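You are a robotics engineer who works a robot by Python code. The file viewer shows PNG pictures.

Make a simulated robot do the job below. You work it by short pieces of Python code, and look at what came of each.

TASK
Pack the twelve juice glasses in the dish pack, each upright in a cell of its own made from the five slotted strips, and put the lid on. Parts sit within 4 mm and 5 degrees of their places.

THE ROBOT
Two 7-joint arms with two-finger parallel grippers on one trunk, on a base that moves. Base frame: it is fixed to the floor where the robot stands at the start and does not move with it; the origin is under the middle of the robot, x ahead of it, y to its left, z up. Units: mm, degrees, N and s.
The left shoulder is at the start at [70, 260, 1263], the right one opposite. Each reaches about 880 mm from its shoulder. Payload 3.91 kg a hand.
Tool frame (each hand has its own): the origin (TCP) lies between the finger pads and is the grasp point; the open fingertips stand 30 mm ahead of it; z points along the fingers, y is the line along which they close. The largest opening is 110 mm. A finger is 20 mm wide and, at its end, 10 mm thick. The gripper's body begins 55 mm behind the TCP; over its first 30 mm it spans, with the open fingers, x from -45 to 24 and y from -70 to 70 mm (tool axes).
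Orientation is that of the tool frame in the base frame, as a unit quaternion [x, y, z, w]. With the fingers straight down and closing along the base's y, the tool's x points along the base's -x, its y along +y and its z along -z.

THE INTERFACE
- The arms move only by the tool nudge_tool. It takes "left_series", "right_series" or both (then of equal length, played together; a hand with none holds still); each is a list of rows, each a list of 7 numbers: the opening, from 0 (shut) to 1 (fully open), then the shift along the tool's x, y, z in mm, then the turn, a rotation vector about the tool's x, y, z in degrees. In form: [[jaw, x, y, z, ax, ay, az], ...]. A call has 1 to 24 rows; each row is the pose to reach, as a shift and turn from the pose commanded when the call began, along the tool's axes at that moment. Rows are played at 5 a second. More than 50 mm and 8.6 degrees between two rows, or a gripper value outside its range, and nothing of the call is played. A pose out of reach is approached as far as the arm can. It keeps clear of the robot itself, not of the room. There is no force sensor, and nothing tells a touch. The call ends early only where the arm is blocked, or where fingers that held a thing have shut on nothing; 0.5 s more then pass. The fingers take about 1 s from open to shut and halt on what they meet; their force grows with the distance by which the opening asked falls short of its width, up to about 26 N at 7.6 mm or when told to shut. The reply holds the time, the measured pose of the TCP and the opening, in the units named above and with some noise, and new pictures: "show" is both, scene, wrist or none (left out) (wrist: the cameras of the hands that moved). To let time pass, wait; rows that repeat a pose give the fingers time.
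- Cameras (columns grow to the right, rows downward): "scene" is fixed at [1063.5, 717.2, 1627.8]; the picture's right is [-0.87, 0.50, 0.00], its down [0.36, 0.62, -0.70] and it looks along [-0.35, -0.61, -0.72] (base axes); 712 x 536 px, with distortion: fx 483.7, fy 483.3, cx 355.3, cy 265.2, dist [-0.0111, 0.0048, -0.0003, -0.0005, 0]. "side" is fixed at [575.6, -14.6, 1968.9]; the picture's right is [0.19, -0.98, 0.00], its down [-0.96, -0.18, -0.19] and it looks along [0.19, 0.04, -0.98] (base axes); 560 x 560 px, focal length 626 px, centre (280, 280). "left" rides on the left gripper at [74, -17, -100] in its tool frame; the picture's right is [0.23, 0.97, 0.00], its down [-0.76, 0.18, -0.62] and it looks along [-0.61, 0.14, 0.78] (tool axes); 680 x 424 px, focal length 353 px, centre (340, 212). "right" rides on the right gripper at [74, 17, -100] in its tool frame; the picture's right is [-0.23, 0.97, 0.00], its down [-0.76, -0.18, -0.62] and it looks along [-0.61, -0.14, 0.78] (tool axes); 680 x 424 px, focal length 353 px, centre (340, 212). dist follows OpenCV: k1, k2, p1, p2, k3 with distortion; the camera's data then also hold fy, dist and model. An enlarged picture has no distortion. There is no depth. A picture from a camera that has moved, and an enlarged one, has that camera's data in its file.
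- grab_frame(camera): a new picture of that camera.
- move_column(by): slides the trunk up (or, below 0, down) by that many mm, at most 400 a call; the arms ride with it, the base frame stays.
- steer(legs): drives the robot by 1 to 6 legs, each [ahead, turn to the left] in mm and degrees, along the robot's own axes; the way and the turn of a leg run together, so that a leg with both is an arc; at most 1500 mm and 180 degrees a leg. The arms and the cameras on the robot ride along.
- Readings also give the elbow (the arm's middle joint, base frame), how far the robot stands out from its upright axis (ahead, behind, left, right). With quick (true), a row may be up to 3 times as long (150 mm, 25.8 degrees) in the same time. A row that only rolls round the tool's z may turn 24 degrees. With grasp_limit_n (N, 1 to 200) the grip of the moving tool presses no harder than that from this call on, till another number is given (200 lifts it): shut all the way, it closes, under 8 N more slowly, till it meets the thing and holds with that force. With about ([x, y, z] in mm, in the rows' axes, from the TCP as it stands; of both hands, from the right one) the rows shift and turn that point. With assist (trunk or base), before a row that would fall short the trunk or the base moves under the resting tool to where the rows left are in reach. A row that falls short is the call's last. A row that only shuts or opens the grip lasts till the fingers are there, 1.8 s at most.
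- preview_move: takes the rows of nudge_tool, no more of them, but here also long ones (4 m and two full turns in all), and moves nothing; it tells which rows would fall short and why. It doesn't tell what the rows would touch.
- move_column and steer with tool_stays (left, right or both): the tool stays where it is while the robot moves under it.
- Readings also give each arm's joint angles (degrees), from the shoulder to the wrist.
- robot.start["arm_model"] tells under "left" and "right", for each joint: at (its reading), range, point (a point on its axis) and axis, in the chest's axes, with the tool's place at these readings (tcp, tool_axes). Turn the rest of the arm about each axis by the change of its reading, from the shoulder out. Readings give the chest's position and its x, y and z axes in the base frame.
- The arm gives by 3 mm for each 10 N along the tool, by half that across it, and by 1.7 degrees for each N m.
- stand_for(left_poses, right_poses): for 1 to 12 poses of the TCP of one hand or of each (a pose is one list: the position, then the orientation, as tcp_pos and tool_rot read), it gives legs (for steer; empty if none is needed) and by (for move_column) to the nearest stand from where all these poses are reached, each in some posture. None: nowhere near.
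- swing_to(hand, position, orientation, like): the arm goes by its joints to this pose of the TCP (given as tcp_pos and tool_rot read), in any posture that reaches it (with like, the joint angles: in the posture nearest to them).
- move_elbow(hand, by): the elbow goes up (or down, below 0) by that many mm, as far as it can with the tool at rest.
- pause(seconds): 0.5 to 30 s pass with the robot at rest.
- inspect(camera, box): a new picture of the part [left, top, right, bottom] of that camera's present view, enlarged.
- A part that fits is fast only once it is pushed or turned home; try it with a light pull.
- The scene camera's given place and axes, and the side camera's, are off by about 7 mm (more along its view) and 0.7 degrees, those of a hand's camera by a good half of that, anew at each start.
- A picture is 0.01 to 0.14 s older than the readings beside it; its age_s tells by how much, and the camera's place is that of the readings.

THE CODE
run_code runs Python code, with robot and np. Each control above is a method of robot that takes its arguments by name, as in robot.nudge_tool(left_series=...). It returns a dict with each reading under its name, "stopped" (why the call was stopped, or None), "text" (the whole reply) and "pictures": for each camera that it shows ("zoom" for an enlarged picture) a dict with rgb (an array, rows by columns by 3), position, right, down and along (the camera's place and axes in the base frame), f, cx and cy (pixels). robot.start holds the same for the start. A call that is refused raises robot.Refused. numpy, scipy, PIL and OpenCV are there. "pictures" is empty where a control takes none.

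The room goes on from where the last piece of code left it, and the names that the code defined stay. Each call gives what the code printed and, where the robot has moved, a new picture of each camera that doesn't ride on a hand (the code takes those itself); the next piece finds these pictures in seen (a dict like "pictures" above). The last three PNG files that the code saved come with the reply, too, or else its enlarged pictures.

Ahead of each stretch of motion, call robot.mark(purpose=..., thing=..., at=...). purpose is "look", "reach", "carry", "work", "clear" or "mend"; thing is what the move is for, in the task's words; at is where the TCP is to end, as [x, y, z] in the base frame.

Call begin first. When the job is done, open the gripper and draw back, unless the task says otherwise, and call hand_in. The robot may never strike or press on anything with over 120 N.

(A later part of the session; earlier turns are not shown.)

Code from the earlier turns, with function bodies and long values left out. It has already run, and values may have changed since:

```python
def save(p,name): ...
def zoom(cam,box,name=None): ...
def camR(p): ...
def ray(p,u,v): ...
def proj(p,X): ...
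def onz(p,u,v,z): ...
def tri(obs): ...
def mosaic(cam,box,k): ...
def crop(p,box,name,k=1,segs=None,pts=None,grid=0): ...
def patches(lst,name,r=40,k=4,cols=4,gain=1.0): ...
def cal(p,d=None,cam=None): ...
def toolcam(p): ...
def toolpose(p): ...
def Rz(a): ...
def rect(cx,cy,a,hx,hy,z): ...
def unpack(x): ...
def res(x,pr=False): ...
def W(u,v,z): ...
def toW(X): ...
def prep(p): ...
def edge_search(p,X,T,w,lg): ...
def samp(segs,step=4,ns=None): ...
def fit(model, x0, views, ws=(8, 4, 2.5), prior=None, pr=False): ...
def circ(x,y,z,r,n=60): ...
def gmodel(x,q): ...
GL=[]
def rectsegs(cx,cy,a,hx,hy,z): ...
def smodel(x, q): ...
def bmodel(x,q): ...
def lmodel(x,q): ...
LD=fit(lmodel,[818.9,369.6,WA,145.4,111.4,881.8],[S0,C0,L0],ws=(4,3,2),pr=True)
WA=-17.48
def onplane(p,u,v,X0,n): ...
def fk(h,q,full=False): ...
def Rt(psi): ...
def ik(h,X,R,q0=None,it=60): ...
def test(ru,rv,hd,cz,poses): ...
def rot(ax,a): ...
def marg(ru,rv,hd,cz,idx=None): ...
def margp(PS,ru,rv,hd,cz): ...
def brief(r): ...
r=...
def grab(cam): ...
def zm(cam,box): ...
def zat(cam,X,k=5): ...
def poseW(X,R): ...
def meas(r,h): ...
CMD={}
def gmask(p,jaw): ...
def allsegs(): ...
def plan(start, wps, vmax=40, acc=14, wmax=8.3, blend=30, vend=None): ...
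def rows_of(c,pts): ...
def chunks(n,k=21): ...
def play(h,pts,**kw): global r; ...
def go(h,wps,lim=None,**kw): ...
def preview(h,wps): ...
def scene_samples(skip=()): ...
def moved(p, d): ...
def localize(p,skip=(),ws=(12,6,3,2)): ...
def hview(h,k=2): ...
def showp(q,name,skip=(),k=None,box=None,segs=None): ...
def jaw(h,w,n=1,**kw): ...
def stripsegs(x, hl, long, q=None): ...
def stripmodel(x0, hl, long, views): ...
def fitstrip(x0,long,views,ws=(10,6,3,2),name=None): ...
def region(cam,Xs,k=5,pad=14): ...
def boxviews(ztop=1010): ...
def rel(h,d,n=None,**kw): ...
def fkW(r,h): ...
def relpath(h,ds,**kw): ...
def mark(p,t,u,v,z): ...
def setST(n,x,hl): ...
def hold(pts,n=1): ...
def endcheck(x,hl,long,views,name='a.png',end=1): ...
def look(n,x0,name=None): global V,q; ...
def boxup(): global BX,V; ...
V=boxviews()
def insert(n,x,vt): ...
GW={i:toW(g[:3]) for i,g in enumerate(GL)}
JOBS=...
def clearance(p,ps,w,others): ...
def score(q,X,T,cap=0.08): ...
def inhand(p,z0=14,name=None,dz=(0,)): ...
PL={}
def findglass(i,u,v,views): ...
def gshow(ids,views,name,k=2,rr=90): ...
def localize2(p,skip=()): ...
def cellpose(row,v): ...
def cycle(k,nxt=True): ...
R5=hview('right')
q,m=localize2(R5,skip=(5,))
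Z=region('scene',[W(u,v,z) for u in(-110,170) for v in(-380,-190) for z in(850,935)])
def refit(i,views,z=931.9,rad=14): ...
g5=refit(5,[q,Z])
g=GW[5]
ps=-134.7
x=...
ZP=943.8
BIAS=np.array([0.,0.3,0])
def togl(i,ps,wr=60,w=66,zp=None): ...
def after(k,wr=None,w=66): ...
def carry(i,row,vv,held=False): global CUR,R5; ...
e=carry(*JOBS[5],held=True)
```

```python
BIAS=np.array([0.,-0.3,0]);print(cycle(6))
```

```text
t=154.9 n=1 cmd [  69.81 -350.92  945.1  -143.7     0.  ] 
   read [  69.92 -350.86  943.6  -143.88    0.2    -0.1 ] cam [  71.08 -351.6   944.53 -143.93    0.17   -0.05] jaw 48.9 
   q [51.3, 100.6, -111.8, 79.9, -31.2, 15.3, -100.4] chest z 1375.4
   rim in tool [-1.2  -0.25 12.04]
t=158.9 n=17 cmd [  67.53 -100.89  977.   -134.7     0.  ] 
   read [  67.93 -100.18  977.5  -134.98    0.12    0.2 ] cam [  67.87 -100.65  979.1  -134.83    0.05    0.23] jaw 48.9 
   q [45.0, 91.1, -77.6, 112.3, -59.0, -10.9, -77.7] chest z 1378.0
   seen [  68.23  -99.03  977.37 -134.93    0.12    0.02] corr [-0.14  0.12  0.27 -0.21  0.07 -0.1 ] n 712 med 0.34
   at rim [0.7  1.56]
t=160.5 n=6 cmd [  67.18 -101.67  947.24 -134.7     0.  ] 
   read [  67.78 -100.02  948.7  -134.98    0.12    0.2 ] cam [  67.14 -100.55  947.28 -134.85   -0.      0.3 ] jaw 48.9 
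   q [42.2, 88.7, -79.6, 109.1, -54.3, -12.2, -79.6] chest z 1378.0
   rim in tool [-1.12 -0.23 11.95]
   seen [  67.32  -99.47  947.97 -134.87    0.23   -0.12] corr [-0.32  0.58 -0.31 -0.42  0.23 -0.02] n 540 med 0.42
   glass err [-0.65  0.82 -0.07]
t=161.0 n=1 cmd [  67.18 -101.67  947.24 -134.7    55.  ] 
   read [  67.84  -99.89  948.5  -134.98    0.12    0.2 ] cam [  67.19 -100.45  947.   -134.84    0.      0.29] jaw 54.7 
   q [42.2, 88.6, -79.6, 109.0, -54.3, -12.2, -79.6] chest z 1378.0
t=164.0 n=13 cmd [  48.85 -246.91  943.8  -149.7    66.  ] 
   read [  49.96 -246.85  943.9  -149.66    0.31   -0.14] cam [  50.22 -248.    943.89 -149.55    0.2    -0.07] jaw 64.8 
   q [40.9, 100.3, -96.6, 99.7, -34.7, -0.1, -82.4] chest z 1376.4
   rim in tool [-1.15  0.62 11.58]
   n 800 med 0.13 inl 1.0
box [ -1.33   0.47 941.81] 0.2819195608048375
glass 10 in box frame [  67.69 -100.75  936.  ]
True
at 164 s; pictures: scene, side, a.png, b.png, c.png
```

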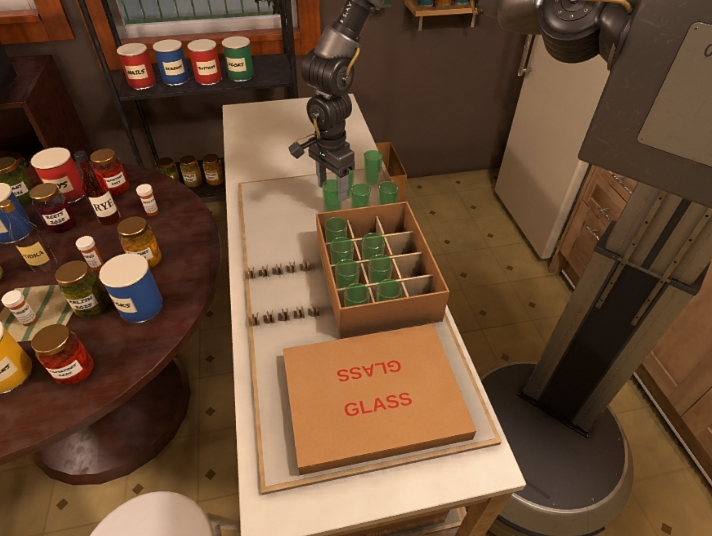

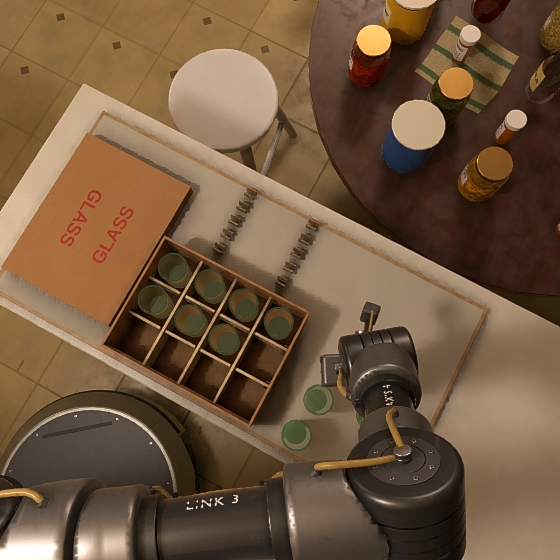

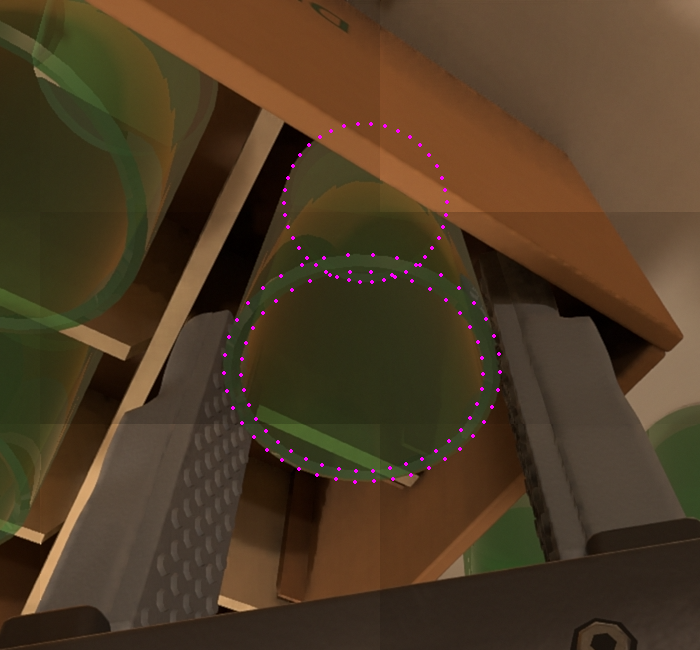

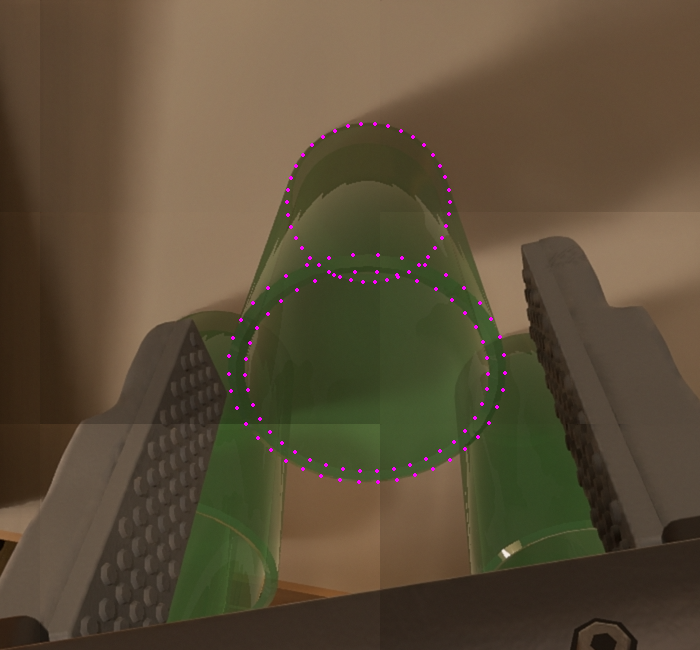

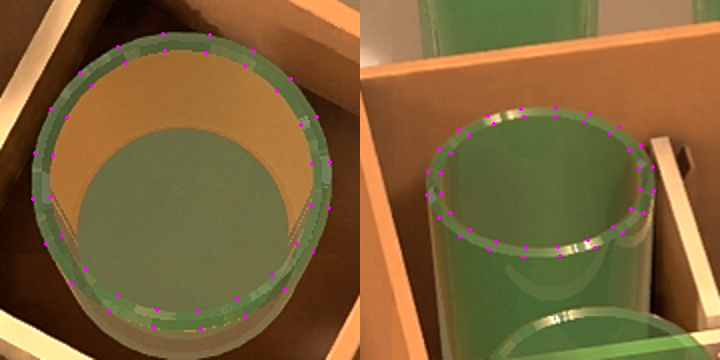

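```python
BIAS=np.array([0.,-0.9,0])
e=carry(*JOBS[7])
if np.hypot(*e[:2])<2 and e[2]<1.3:
    c=CMD['right'].copy();mark('clear','juice glass',c[0],c[1],1004);jaw('right',60)
    go('right',[(c[0],c[1],976,c[3],60,10),(c[0],c[1],1004,c[3],66)])
RB=toW(r['chest position']);print(RB)
lc=toW([LD[0],LD[1],0]);print(lc,LD[2]-WA)
for hd in range(34,-22,-4):
    f=lambda P:margp(P,RB[0],RB[1],hd,1378).round(0)
    print(hd,'near',f([('r',-69,v,1064) for v in(102,34,-34)]),'corner pick',f([('r',208,170,885),('r',208,170,990),('l',-68,378,885),('l',-68,378,990)]),'end',f([('l',104,138,945),('r',-104,-138,945),('r',-104,-138,990)]),
      'face pick',f([('r',226,274,885),('r',226,274,990),('l',-86,274,885),('l',-86,274,990)]),'end',f([('l',0,156,945),('r',0,-156,945)]))
```

```text
t=165.2 n=1 cmd [  48.85 -246.91  943.8  -149.7     0.  ] 
   read [  50.55 -247.4   943.5  -149.66    0.31   -0.14] cam [  51.64 -246.67  944.89 -149.59    0.24   -0.21] jaw 47.1 
   q [40.9, 100.2, -96.4, 99.6, -35.0, -0.2, -82.4] chest z 1376.4
   rim in tool [-1.15 -0.26 11.72]
t=169.2 n=18 cmd [  -0.03 -101.96  946.92 -119.72    0.  ] 
   read [  -0.23 -102.46  951.2  -119.81   -0.02    0.16] cam [  -0.9  -102.59  952.6  -119.71    0.04    0.14] jaw 47.1 
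   q [35.4, 92.6, -80.6, 121.7, -48.5, -19.8, -89.3] chest z 1377.9
   rim in tool [ 1.24  0.21 13.63]
   seen [  -0.36 -100.23  951.84 -119.84    0.12   -0.14] corr [ 0.03  0.36  0.24 -0.28  0.08 -0.14] n 505 med 0.36
   glass err [1.25 2.67 2.11]
[-509.83  165.76 1377.9 ]
[ 69.84 274.14   0.  ] -0.07681748742248473
34 near [ 3. -1. -1.] corner pick [27. 24.  9. 10.] end [-1. 14.  8.] face pick [ 3. 20.  1.  1.] end [-1. 31.]
30 near [7. 2. 1.] corner pick [25. 23. 14. 15.] end [-1. 15.  9.] face pick [-1. 12.  5.  5.] end [-1. 30.]
26 near [10.  5.  4.] corner pick [16. 22. 18. 19.] end [-1. 16. 10.] face pick [-1.  0.  9.  9.] end [-1. 29.]
22 near [14.  9.  6.] corner pick [ 7. 21. 22. 23.] end [-1. 18. 11.] face pick [-1. -1. 12. 13.] end [-1. 28.]
18 near [17. 12. 10.] corner pick [-0. 15. 24. 25.] end [-1. 19. 13.] face pick [-1. -1. 16. 16.] end [-1. 27.]
14 near [21. 15. 13.] corner pick [-1.  5. 26. 25.] end [-1. 21. 15.] face pick [-1. -1. 20. 19.] end [ 0. 26.]
10 near [23. 19. 16.] corner pick [-1. -1. 26. 24.] end [-1. 23. 18.] face pick [-1. -1. 23. 23.] end [ 5. 26.]
6 near [24. 22. 19.] corner pick [-1. -1. 26. 24.] end [-1. 24. 20.] face pick [-1. -1. 25. 24.] end [10. 26.]
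2 near [25. 24. 22.] corner pick [-1. -1. 26. 24.] end [ 1. 25. 22.] face pick [-1. -1. 25. 24.] end [15. 26.]
-2 near [25. 24. 23.] corner pick [-1. -1. 27. 23.] end [ 7. 25. 23.] face pick [-1. -1. 25. 24.] end [19. 26.]
-6 near [22. 25. 24.] corner pick [-1. -1. 27. 23.] end [14. 25. 23.] face pick [-1. -1. 25. 23.] end [23. 26.]
-10 near [18. 25. 25.] corner pick [-1. -1. 28. 22.] end [21. 25. 24.] face pick [-1. -1. 25. 23.] end [25. 26.]
-14 near [15. 22. 25.] corner pick [-1. -1. 28. 19.] end [24. 25. 24.] face pick [-1. -1. 25. 21.] end [25. 25.]
-18 near [11. 19. 25.] corner pick [-1. -1. 29. 17.] end [25. 25. 24.] face pick [-1. -1. 26. 18.] end [25. 25.]
at 169 s; pictures: scene, side, a.png
```

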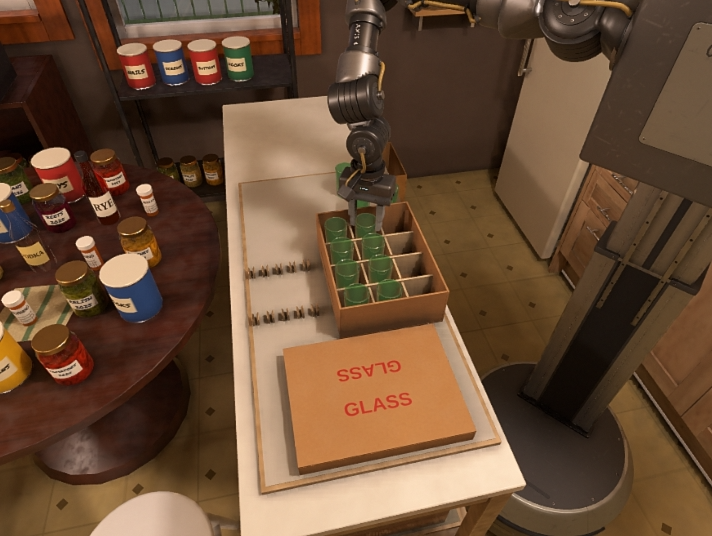

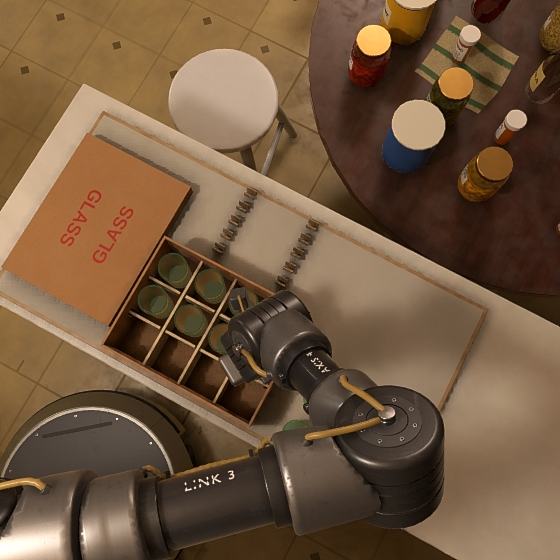

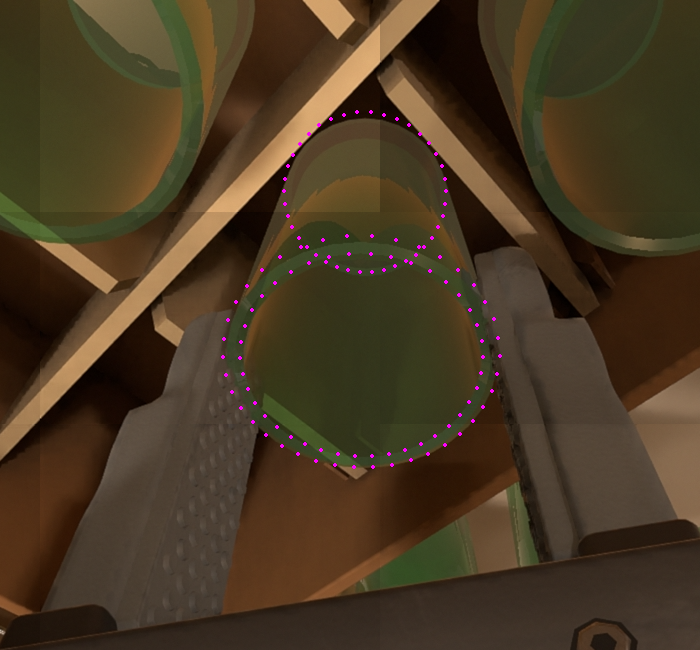

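```python
x=inhand(R5,z0=15,dz=(-2,-1,0,1,2,3),name='a.png');q,m=localize2(R5,skip=(6,));u,v,ps=cellpose(0,-102);print(m[:3]+Rt(ps)@x-[u,v,936.1])
boxup();findglass(6,u,v,[V[1],q]);showp(zat('scene',W(u,v,930),6),'b.png',k=1.4)
```

```text
rim in tool [-0.83 -0.2  15.86]
   seen [  -0.36 -100.23  951.84 -119.84    0.12   -0.14] corr [ 0.03  0.36  0.24 -0.28  0.08 -0.14] n 505 med 0.36
[-0.13  1.08 -0.12]
   n 762 med 0.16 inl 0.95
box [ -1.32   0.48 941.81] 0.2861520287651089
glass 6 in box frame [  -0.12 -101.32  936.07]
at 169 s; pictures: a.png, b.png
```

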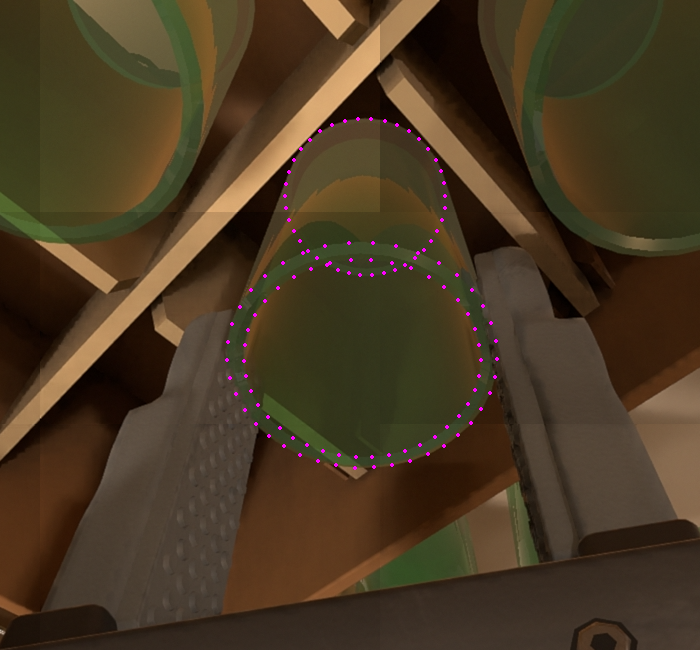

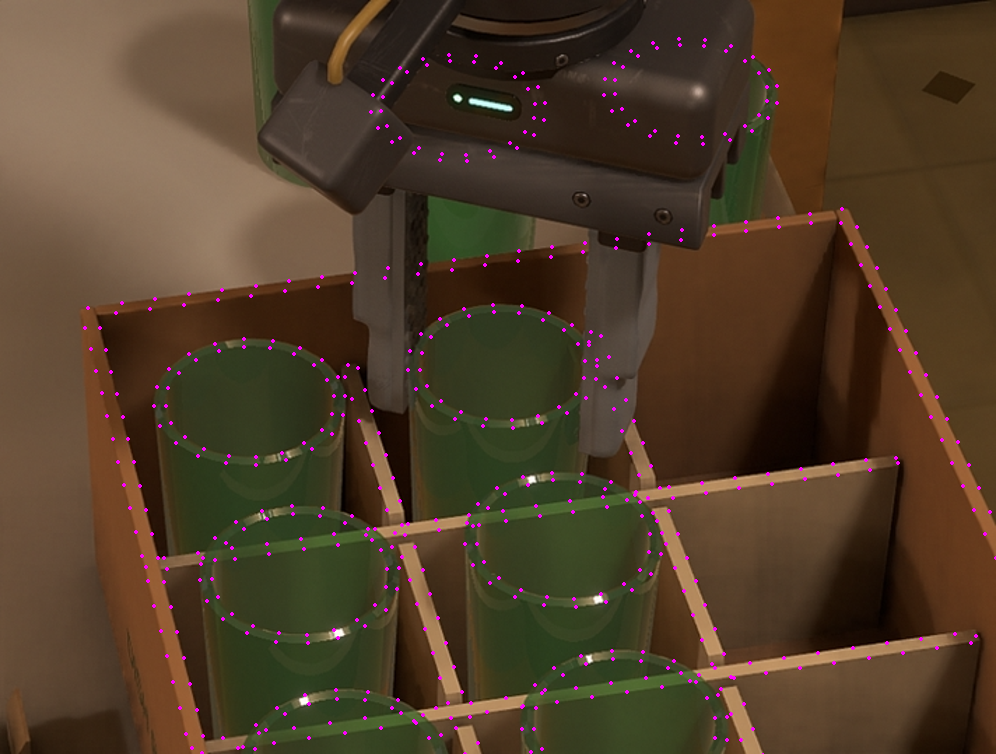

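```python
c=CMD['right'].copy();mark('clear','juice glass',c[0],c[1],1004)
play('right',np.array([[c[0],c[1],c[2]+3.5,c[3],0],[c[0],c[1],c[2]+3.5,c[3],60]]))
assert r['right_gripper_width']>57
go('right',[(c[0],c[1],976,c[3],60,10),(c[0],c[1],1006,c[3],66)])
r0=r;mark('reach','juice glass',*GW[8][:2],944)
r=robot.steer(legs=[[0,-14.5]]);brief(r);r1=r
R5=hview('right');q,m=localize2(R5);showp(q,'a.png');print(fkW(r,'right'))
```

```text
t=170.1 n=2 cmd [  -0.03 -101.96  950.42 -119.72   60.  ] 
   read [  -1.01 -101.65  950.9  -119.81    0.14    0.18] cam [   0.59 -103.53  950.66 -119.71    0.07    0.11] jaw 59.9 
   q [35.4, 92.6, -80.6, 121.9, -48.6, -19.8, -89.1] chest z 1375.5
t=171.5 n=5 cmd [  -0.03 -101.96 1006.   -119.72   66.  ] 
   read [  -0.94 -101.53 1006.1  -119.81    0.07    0.09] cam [  -1.38 -102.74 1006.34 -119.63    0.07    0.13] jaw 65.6 
   q [38.6, 98.0, -74.6, 128.7, -57.1, -16.0, -84.0] chest z 1375.6
{'stopped': None, 'time': 173.5, 'robot x, y, heading': [235.3, 440.7, 7.4], 'chest position': [235.0, 440.7, 1375.6]}
left W [ -87.51  638.44 1264.3 ] yaw,tv,tu [25.05  0.11 -0.04] jaw 110.1 [118.1, 25.2, -112.2, 83.1, -83.9, 26.2, 144.4]
right W [ -82.99 -215.54 1005.  ] yaw,tv,tu [-133.92    0.     -0.  ] jaw 65.6 [38.6, 97.9, -74.6, 128.7, -57.1, -16.1, -84.0]
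   seen [ -81.24 -215.33 1005.32 -134.02    0.23    0.09] corr [ 0.27 -0.01 -0.06 -0.01  0.18 -0.2 ] n 393 med 0.25
[ -82.14 -214.59 1004.56 -133.95    0.03    0.13]
at 173 s; pictures: scene, side, a.png
```

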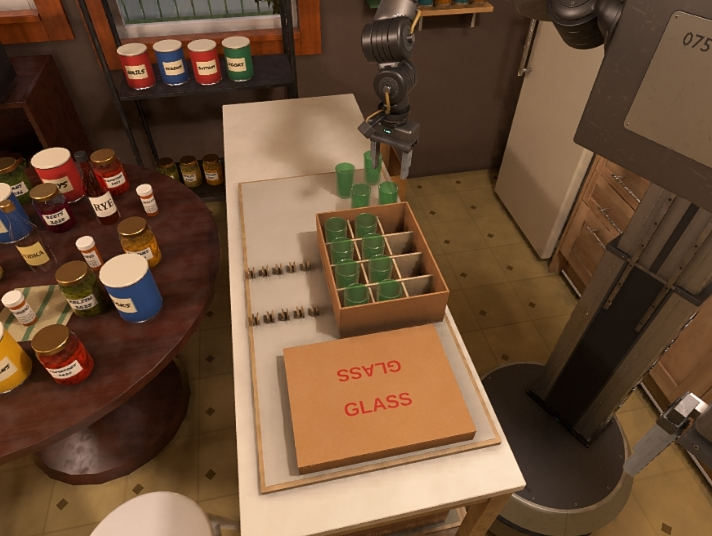

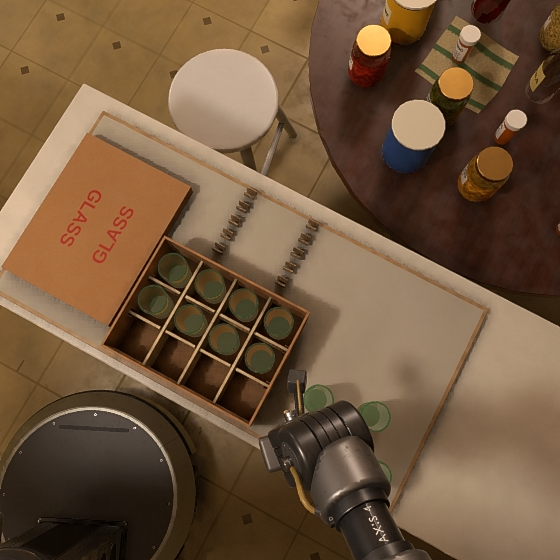

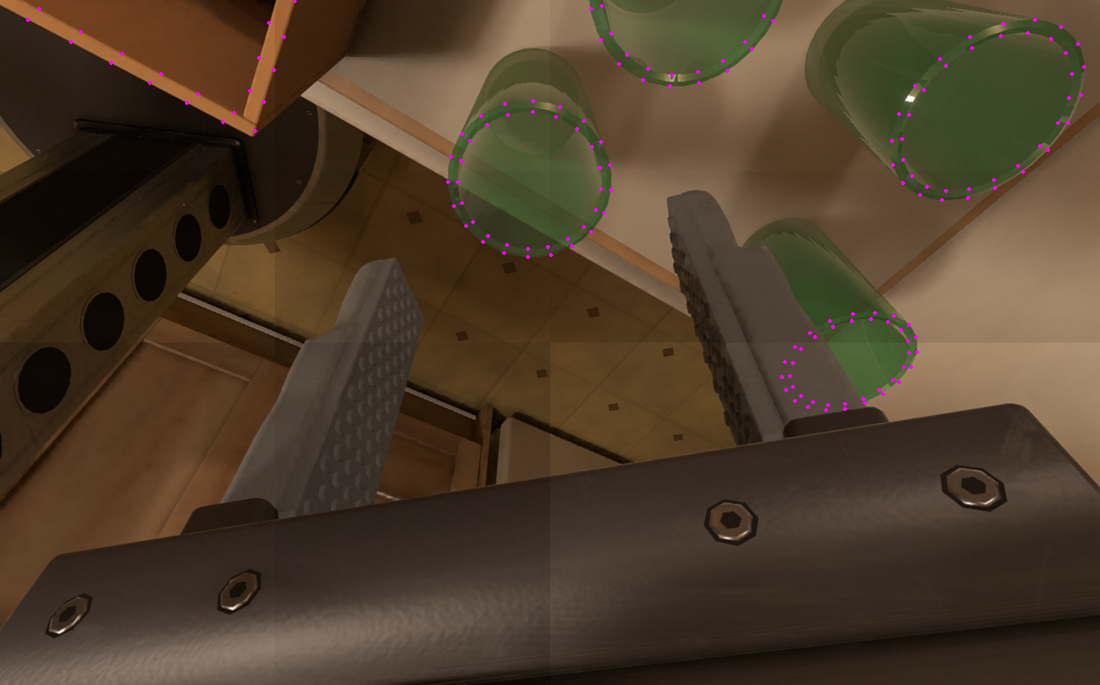

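```python
JOBS[8:10]=[(8,-1,34),(7,-1,102)]
CMD['right']=np.array([-81.3,-215.3,1005.2,-134.0,66]);BIAS=np.zeros(3)
boxup();findglass(6,*cellpose(0,-102)[:2],V)
g=GW[8];ps=-149.7;print(clearance(g,ps,66,[GW[j] for j in(7,9,11)]))
preview('right',[(g[0],g[1],944,ps,66),(g[0],g[1],1064,ps,66),(-70,34,1064,ps,66),(-70,34,947,ps,66),(-70,-34,1064,ps,66),(-70,102,1064,-135,66),(-70,102,947,-135,66),(-78,-354,1004,-135,66),(-78,-354,944,-135,66)])
g=g+Rt(ps)@[-.4,0,0]
go('right',[(g[0],g[1],972,ps,66,18),(g[0],g[1],ZP,ps,66,9)],blend=10)
x=inhand(hview('right'),z0=11.8,name='a.png',dz=(-1,0,1))
def grip():
    jaw('right',0);x0=inhand(hview('right'),z0=12,dz=(-1.5,0,1.5))
    relpath('right',[(0,0,.3),(0,0,1.5),(0,0,4),(0,0,8)]);x=inhand(hview('right'),z0=x0[2],dz=(0,1,2,3,4,6),name='b.png');return x[2]-x0[2]
if np.abs(x[:2]).max()<3: print('slip',grip())
```

```text
n 800 med 0.13 inl 1.0
box [ -1.33   0.47 941.81] 0.2792883352261164
glass 6 in box frame [   0.1  -101.32  936.02]
20.196111477872435
every row is in reach
t=175.4 n=8 cmd [ -81.96 -212.68  943.8  -149.7    66.  ] 
   read [ -83.28 -213.95  943.3  -149.89    0.2     0.16] cam [ -82.96 -214.75  944.66 -149.69    0.21    0.25] jaw 65.6 
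   q [33.6, 91.7, -79.9, 121.7, -47.8, -20.7, -73.2] chest z 1375.6
   rim in tool [ 1.25 -0.48 12.25]
t=176.5 n=1 cmd [ -81.96 -212.68  943.8  -149.7     0.  ] 
   read [ -83.25 -214.05  943.3  -149.89    0.2     0.16] cam [ -82.93 -214.89  944.57 -149.69    0.21    0.22] jaw 49.2 
   q [33.6, 91.7, -79.8, 121.6, -47.8, -20.6, -73.2] chest z 1375.6
   rim in tool [ 1.25 -0.22 12.08]
t=177.8 n=4 cmd [ -81.96 -212.68  951.8  -149.7     0.  ] 
   read [ -82.44 -214.95  949.4  -149.89    0.2     0.16] cam [ -83.19 -216.19  950.28 -149.68    0.28    0.17] jaw 49.2 
   q [34.0, 92.4, -79.3, 122.4, -48.8, -20.3, -72.7] chest z 1375.6
   rim in tool [ 1.25 -0.22 12.09]
slip 0.004445164146966718
at 178 s; pictures: scene, side, a.png, b.png
```

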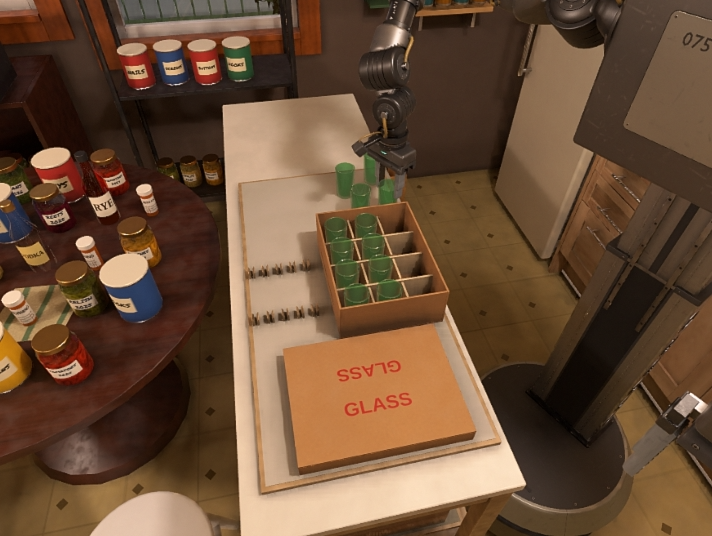

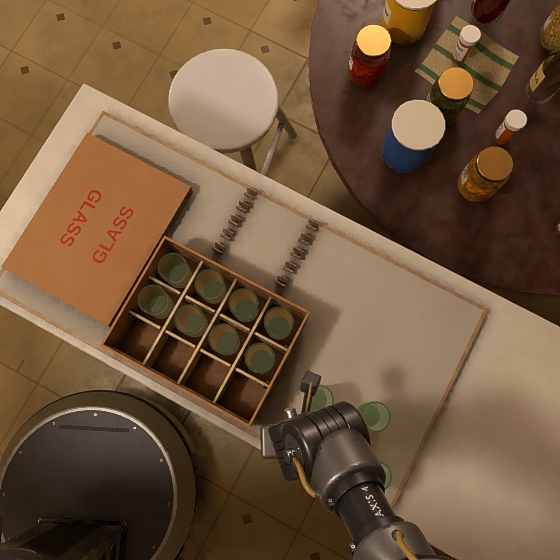

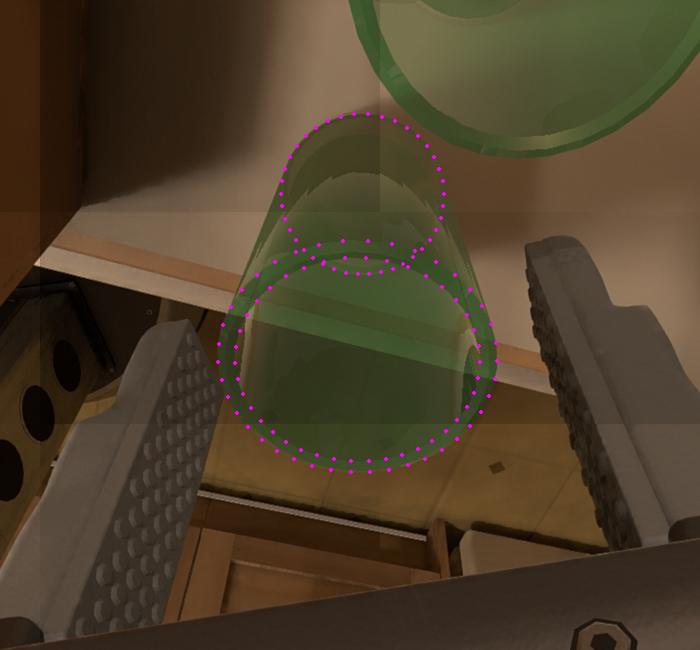

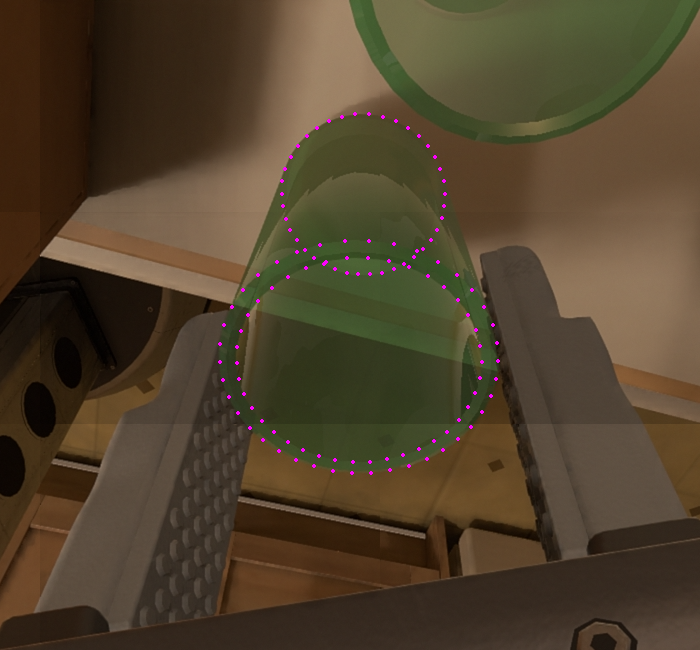

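```python
BIAS=np.array([0.5,0.5,0])
def carry(i,row,vv):
    global R5,CUR
    CUR=i
    assert 46<r['right_gripper_width']<52
    x=inhand(hview('right'),z0=12,dz=(-1.5,0,1.5,3));u,v,ps=cellpose(row,vv);c=CMD['right'].copy();corner=row and abs(vv)>100
    t0=np.array([u,v,0])-Rt(ps)@[x[0],x[1],0]*(.5 if corner else 1);t=t0+BIAS
    mark('carry','juice glass',u,v,948)
    go('right',[(c[0],c[1],975,c[3],0,14),(c[0],c[1],1066,c[3],0,30),(t[0],t[1],1066,ps,0),(t[0],t[1],1020,ps,0,22),(t[0],t[1],977,ps,0,13)],blend=22,acc=11)
    R5=hview('right');q,m=localize2(R5,skip=(i,));e=m[:2]-t0[:2];print('   at rim',e);x=inhand(R5,z0=x[2],dz=(0,1,2,3,4,5,6));assert np.abs(e).max()<(2.2 if corner else 4)
    zt=936+x[2]-0.8-np.clip(m[2]-977,-1,2)*.5
    t[:2]-=.6*e;go('right',[(t[0],t[1],970,ps,0,5),(t[0],t[1],zt+7,ps,0,8),(t[0],t[1],zt,ps,0,4)],acc=5,blend=3)
    R5=hview('right');x=inhand(R5,z0=x[2],name='a.png',dz=(0,-1,1));q,m=localize2(R5,skip=(i,))
    g=m[:3]+Rt(ps)@x;e=g-[u,v,936.1];print('   glass err',e);return e
print(cycle(8))
```

```text
rim in tool [ 1.25 -0.22 12.07]
t=183.8 n=17 cmd [ -70.37   33.81  977.   -149.72    0.  ] 
   read [ -72.     31.89  974.9  -149.78    0.15    0.06] cam [ -71.88   31.98  975.33 -149.63    0.26   -0.02] jaw 48.3 
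   q [87.0, 46.5, -123.6, 131.3, -62.9, -24.1, -15.7] chest z 1375.3
   seen [ -71.42   33.59  974.81 -149.8     0.37    0.  ] corr [ 0.47  0.11  0.48  0.02  0.11 -0.17] n 566 med 0.28
   at rim [-0.55  0.28]
   rim in tool [ 1.01 -0.23 12.57]
t=185.4 n=6 cmd [ -70.04   33.65  948.27 -149.72    0.  ] 
   read [ -70.08   33.44  950.1  -149.78    0.2     0.16] cam [ -71.49   31.55  948.72 -149.62    0.19    0.06] jaw 48.3 
   q [83.0, 46.3, -123.5, 127.4, -60.3, -26.2, -19.7] chest z 1375.2
   rim in tool [ 1.04 -0.25 12.51]
   seen [ -69.78   33.33  948.88 -149.81    0.33    0.04] corr [ 0.21  0.27  0.16 -0.02  0.14 -0.19] n 481 med 0.29
   glass err [ 0.89 -0.07  0.27]
t=186.2 n=1 cmd [ -70.04   33.65  948.27 -149.72   60.  ] 
   read [ -70.62   31.17  947.2  -149.78    0.2     0.16] cam [ -70.62   31.29  948.66 -149.59    0.23    0.07] jaw 60.1 
   q [83.0, 46.5, -123.5, 127.4, -60.2, -26.2, -19.9] chest z 1375.2
t=189.7 n=15 cmd [ -14.72 -217.75  945.1  -134.72   66.  ] 
   read [ -15.16 -218.5   944.7  -134.5     0.1    -0.06] cam [ -14.3  -220.67  944.69 -134.5     0.21    0.07] jaw 65.8 
   q [86.4, 86.5, -125.6, 110.4, -52.9, -12.7, -90.7] chest z 1375.1
   rim in tool [-0.09 -0.06 13.47]
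   n 800 med 0.13 inl 1.0
box [ -1.33   0.47 941.8 ] 0.27919861473584007
glass 8 in box frame [-67.41  33.91 936.22]
True
at 190 s; pictures: scene, side, a.png, b.png, c.png
```

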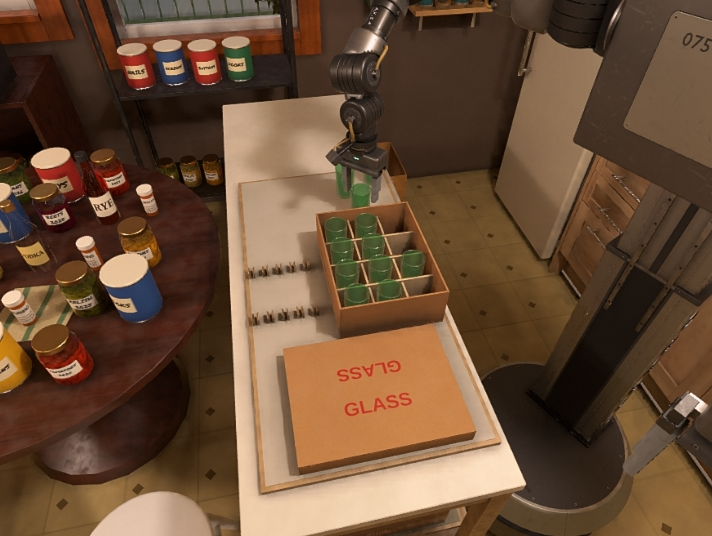

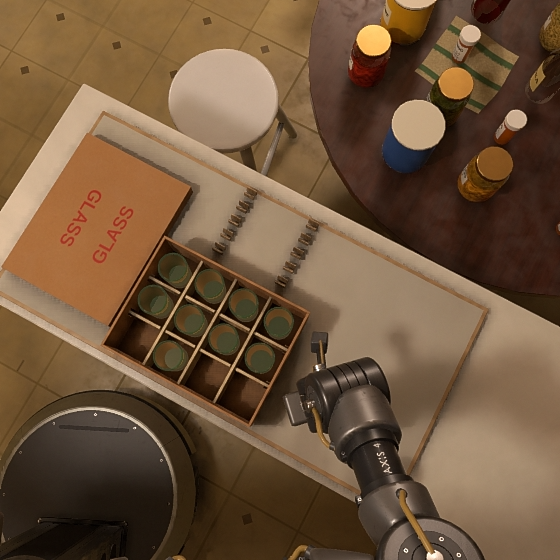

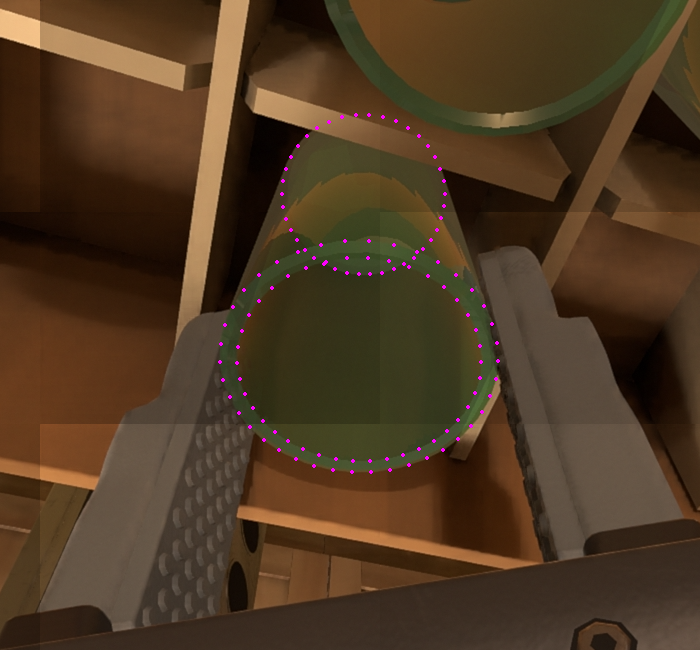

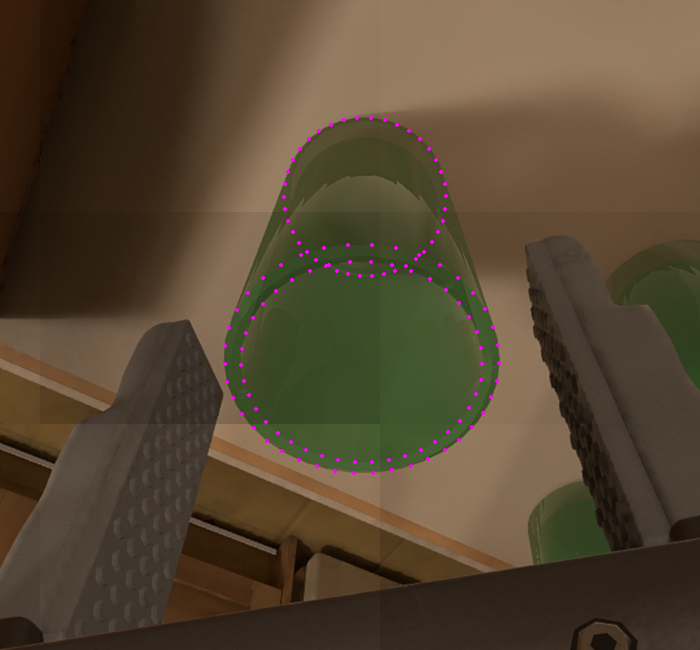

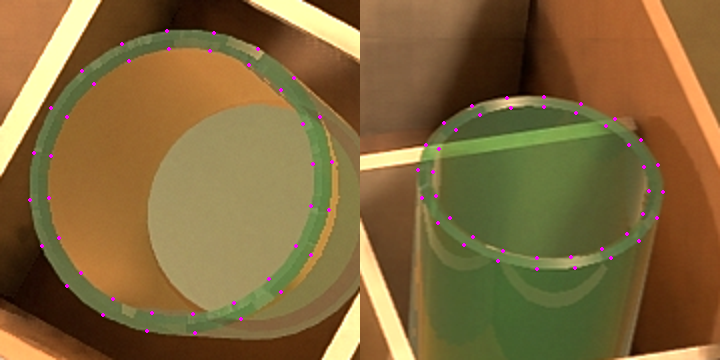

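```python
BIAS=np.array([0.2,0.5,0])
sl=grip();print('slip',sl)
if sl<1.5: print(cycle(9))
```

```text
t=190.9 n=1 cmd [ -14.72 -217.75  945.1  -134.72    0.  ] 
   read [ -14.82 -218.6   944.5  -134.61    0.1    -0.06] cam [ -13.98 -220.79  944.41 -134.51    0.23    0.06] jaw 49.4 
   q [86.4, 86.5, -125.6, 110.3, -52.9, -12.7, -90.8] chest z 1375.1
   rim in tool [-0.24 -0.23 13.25]
t=192.1 n=4 cmd [ -14.72 -217.75  953.1  -134.72    0.  ] 
   read [ -15.24 -218.94  951.8  -134.61    0.1    -0.06] cam [ -14.49 -220.18  954.   -134.48    0.24    0.09] jaw 49.4 
   q [87.2, 87.3, -124.6, 111.2, -54.7, -12.6, -90.5] chest z 1375.1
   rim in tool [-0.24 -0.23 13.25]
slip -0.0019937737716109183
   rim in tool [-0.25 -0.23 13.25]
t=196.4 n=19 cmd [ -69.26  102.45  977.   -134.72    0.  ] 
   read [ -69.42  101.27  977.1  -134.64    0.16    0.04] cam [ -71.41  101.32  976.09 -134.52    0.08    0.14] jaw 49.4 
   q [86.0, 35.5, -119.0, 126.5, -65.6, -20.7, -23.0] chest z 1375.8
   seen [ -69.4   101.83  976.41 -134.68    0.17    0.1 ] corr [ 0.5   0.51  0.32 -0.04  0.09 -0.15] n 753 med 0.32
   at rim [ 0.05 -0.12]
   rim in tool [-0.16 -0.21 13.19]
t=198.1 n=6 cmd [ -69.29  102.52  948.68 -134.72    0.  ] 
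   read [ -70.31  101.09  948.8  -134.64    0.1    -0.06] cam [ -69.78   99.8   948.74 -134.53    0.04    0.  ] jaw 49.4 
   q [82.1, 35.1, -119.5, 122.7, -63.6, -23.1, -26.4] chest z 1375.8
   rim in tool [-0.08 -0.21 13.06]
   seen [ -69.71  101.97  949.08 -134.66    0.19   -0.  ] corr [ 0.07  0.17  0.34 -0.01  0.15 -0.13] n 531 med 0.3
   glass err [-0.3   0.12 -0.08]
t=199.0 n=1 cmd [ -69.29  102.52  948.68 -134.72   55.  ] 
   read [ -70.05  101.28  948.4  -134.64    0.1    -0.06] cam [ -69.56  100.01  948.25 -134.51    0.07    0.03] jaw 55.2 
   q [82.1, 35.2, -119.4, 122.6, -63.5, -23.1, -26.7] chest z 1375.8
t=203.4 n=20 cmd [   4.65 -311.09  943.8  -149.72   66.  ] 
   read [   3.72 -313.1   942.9  -149.66    0.09    0.21] cam [   4.17 -312.94  943.45 -149.63    0.14    0.06] jaw 65.9 
   q [87.6, 92.2, -126.3, 95.7, -51.6, -3.3, -92.9] chest z 1376.6
   rim in tool [ 0.7   0.26 10.95]
   n 800 med 0.13 inl 1.0
box [ -1.34   0.48 941.79] 0.27919984210653936
glass 7 in box frame [-68.02 101.98 936.22]
True
at 203 s; pictures: scene, side, a.png, b.png, c.png
```

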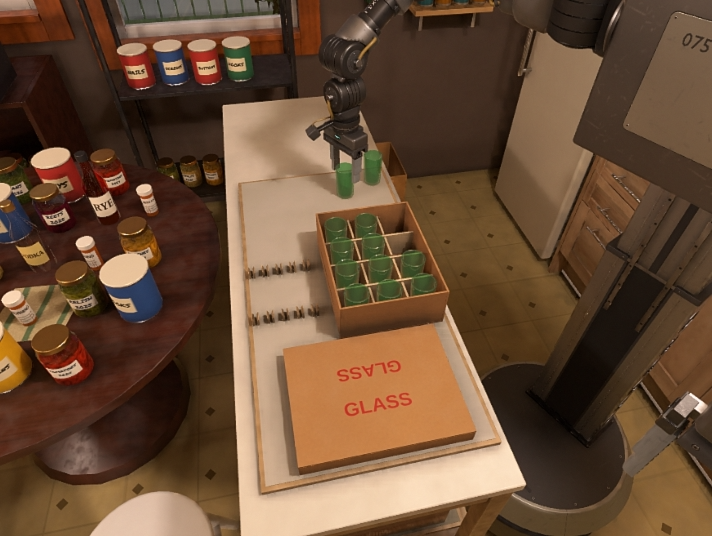

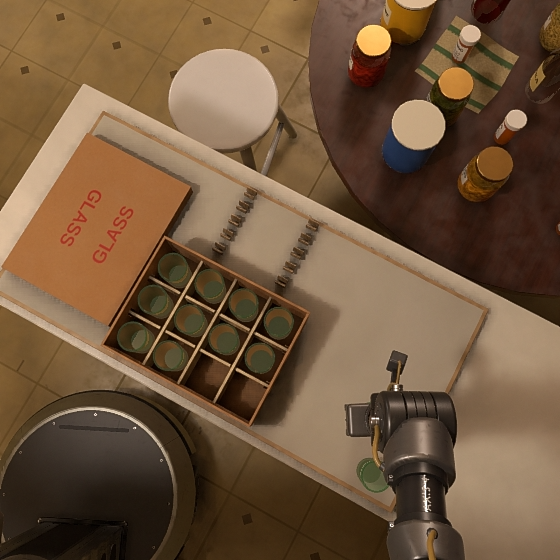

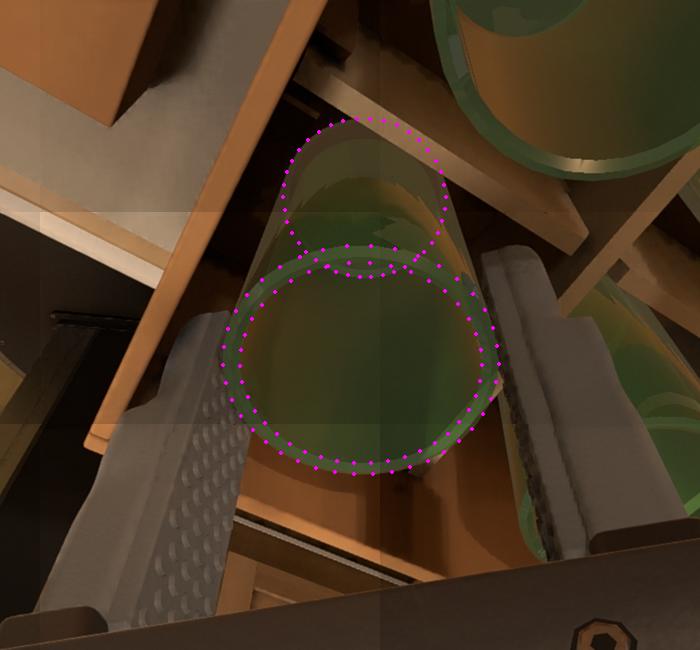

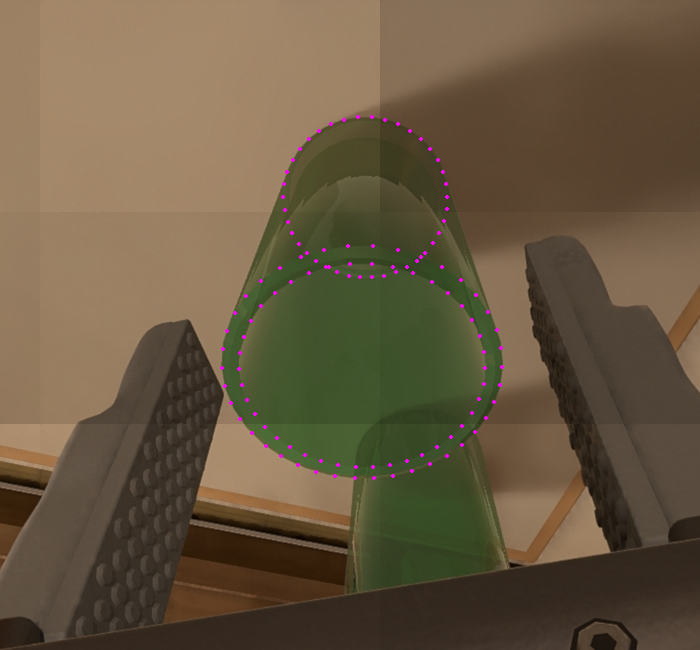

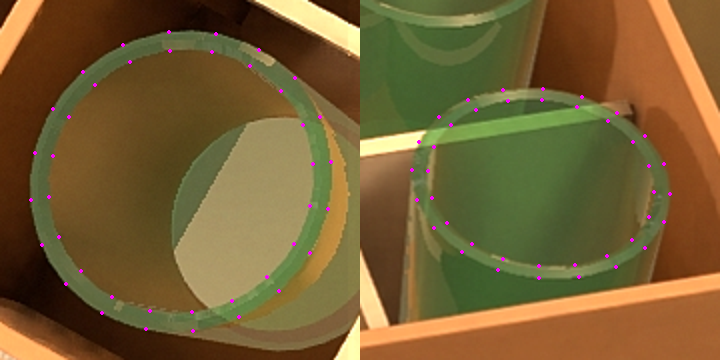

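```python
sl=grip();print('slip',sl)
if sl<1.5 and cycle(10):
    sl=grip();print('slip',sl)
    if sl<1.5: e=carry(*JOBS[11])
```

```text
t=204.6 n=1 cmd [   4.65 -311.09  943.8  -149.72    0.  ] 
   read [   3.94 -311.46  941.8  -149.66   -0.01    0.26] cam [   4.08 -312.35  943.41 -149.64    0.05    0.14] jaw 47.7 
   q [87.5, 92.3, -126.3, 95.8, -51.4, -3.3, -92.9] chest z 1376.6
   rim in tool [ 0.2  -0.21 10.81]
t=205.9 n=4 cmd [   4.65 -311.09  951.8  -149.72    0.  ] 
   read [   5.18 -312.74  948.9  -149.66   -0.06    0.15] cam [   2.93 -314.18  950.66 -149.59    0.03    0.18] jaw 47.7 
   q [88.2, 93.1, -124.9, 96.4, -53.4, -3.6, -93.1] chest z 1376.6
   rim in tool [ 0.22 -0.23 10.78]
slip -0.030962848708259827
   rim in tool [ 0.2  -0.22 10.8 ]
t=210.1 n=18 cmd [ -69.44  -33.64  977.   -149.72    0.  ] 
   read [ -70.47  -35.57  978.7  -149.66   -0.06    0.15] cam [ -70.76  -36.32  977.59 -149.57    0.05    0.17] jaw 47.7 
   q [84.7, 61.3, -119.9, 133.8, -65.2, -25.1, -27.7] chest z 1374.5
   seen [ -70.41  -34.01  978.2  -149.75    0.27    0.02] corr [-0.15  0.32 -0.38 -0.15  0.23 -0.18] n 657 med 0.3
   at rim [-0.78  0.14]
   rim in tool [ 0.21 -0.24 10.94]
t=211.6 n=6 cmd [ -68.97  -33.72  945.54 -149.72    0.  ] 
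   read [ -70.77  -34.61  945.6  -149.66   -0.06    0.15] cam [ -71.34  -35.47  946.71 -149.71    0.      0.24] jaw 47.7 
   q [79.3, 60.3, -119.9, 129.1, -60.8, -27.9, -32.3] chest z 1374.6
   rim in tool [ 0.29 -0.23 10.81]
   seen [ -69.83  -33.77  946.87 -149.78    0.21    0.08] corr [ 0.01  0.2   0.17 -0.16  0.2  -0.06] n 539 med 0.26
   glass err [-0.13  0.43 -0.03]
t=212.1 n=1 cmd [ -68.97  -33.72  945.54 -149.72   60.  ] 
   read [ -69.9   -35.7   946.5  -149.78    0.     -0.  ] cam [ -70.59  -35.7   945.87 -149.64   -0.08    0.06] jaw 59.9 
   q [79.2, 60.2, -119.9, 129.1, -60.7, -28.1, -32.3] chest z 1374.5
t=215.9 n=17 cmd [ -77.87 -354.26  945.1  -134.72   66.  ] 
   read [ -77.89 -357.25  944.6  -134.5     0.26   -0.02] cam [ -77.39 -356.99  944.74 -134.44    0.22    0.01] jaw 66.0 
   q [88.0, 105.6, -127.9, 101.9, -50.9, -7.0, -116.7] chest z 1377.0
   rim in tool [ 0.31 -0.61 11.87]
   n 800 med 0.13 inl 1.0
box [ -1.34   0.48 941.79] 0.2790091516034039
glass 9 in box frame [-67.81 -34.3  936.12]
t=217.0 n=1 cmd [ -77.87 -354.26  945.1  -134.72    0.  ] 
   read [ -78.39 -357.3   944.9  -134.5     0.1    -0.06] cam [ -77.85 -356.89  945.08 -134.45    0.15   -0.01] jaw 47.8 
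   q [87.9, 105.7, -127.8, 102.0, -50.9, -7.0, -116.7] chest z 1377.0
   rim in tool [ 0.35 -0.25 12.07]
t=218.2 n=4 cmd [ -77.87 -354.26  953.1  -134.72    0.  ] 
   read [ -77.93 -356.11  952.7  -134.5     0.1    -0.06] cam [ -77.74 -356.12  952.54 -134.5     0.13    0.01] jaw 47.8 
   q [87.5, 106.5, -125.4, 102.8, -52.9, -7.1, -116.6] chest z 1377.0
   rim in tool [ 0.35 -0.25 12.06]
slip -0.01050782956249563
   rim in tool [ 0.35 -0.25 12.07]
t=222.1 n=17 cmd [ -68.48 -101.35  977.   -134.72    0.  ] 
   read [ -69.23 -101.75  977.3  -134.5     0.1    -0.06] cam [ -68.29 -102.97  978.33 -134.45    0.09   -0.04] jaw 47.8 
   q [68.8, 76.3, -101.0, 131.6, -68.6, -24.1, -59.2] chest z 1376.5
   seen [ -68.8  -101.64  976.79 -134.59    0.32   -0.11] corr [ 0.48  0.33  0.46 -0.07  0.23 -0.14] n 417 med 0.33
   at rim [-0.13  0.22]
   rim in tool [ 0.37 -0.25 12.09]
t=223.6 n=6 cmd [ -68.4  -101.48  947.4  -134.72    0.  ] 
   read [ -69.72 -102.85  948.2  -134.5     0.1    -0.06] cam [ -69.77 -103.47  949.06 -134.44    0.18   -0.08] jaw 47.8 
   q [64.4, 74.7, -102.0, 127.6, -63.3, -26.8, -63.3] chest z 1376.5
   rim in tool [ 0.4  -0.23 12.02]
   seen [ -69.23 -101.49  948.1  -134.56    0.38   -0.14] corr [ 0.04 -0.02  0.04 -0.06  0.2  -0.12] n 410 med 0.37
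   glass err [-0.46  0.6  -0.02]
at 224 s; pictures: scene, side, c.png, b.png, a.png
```

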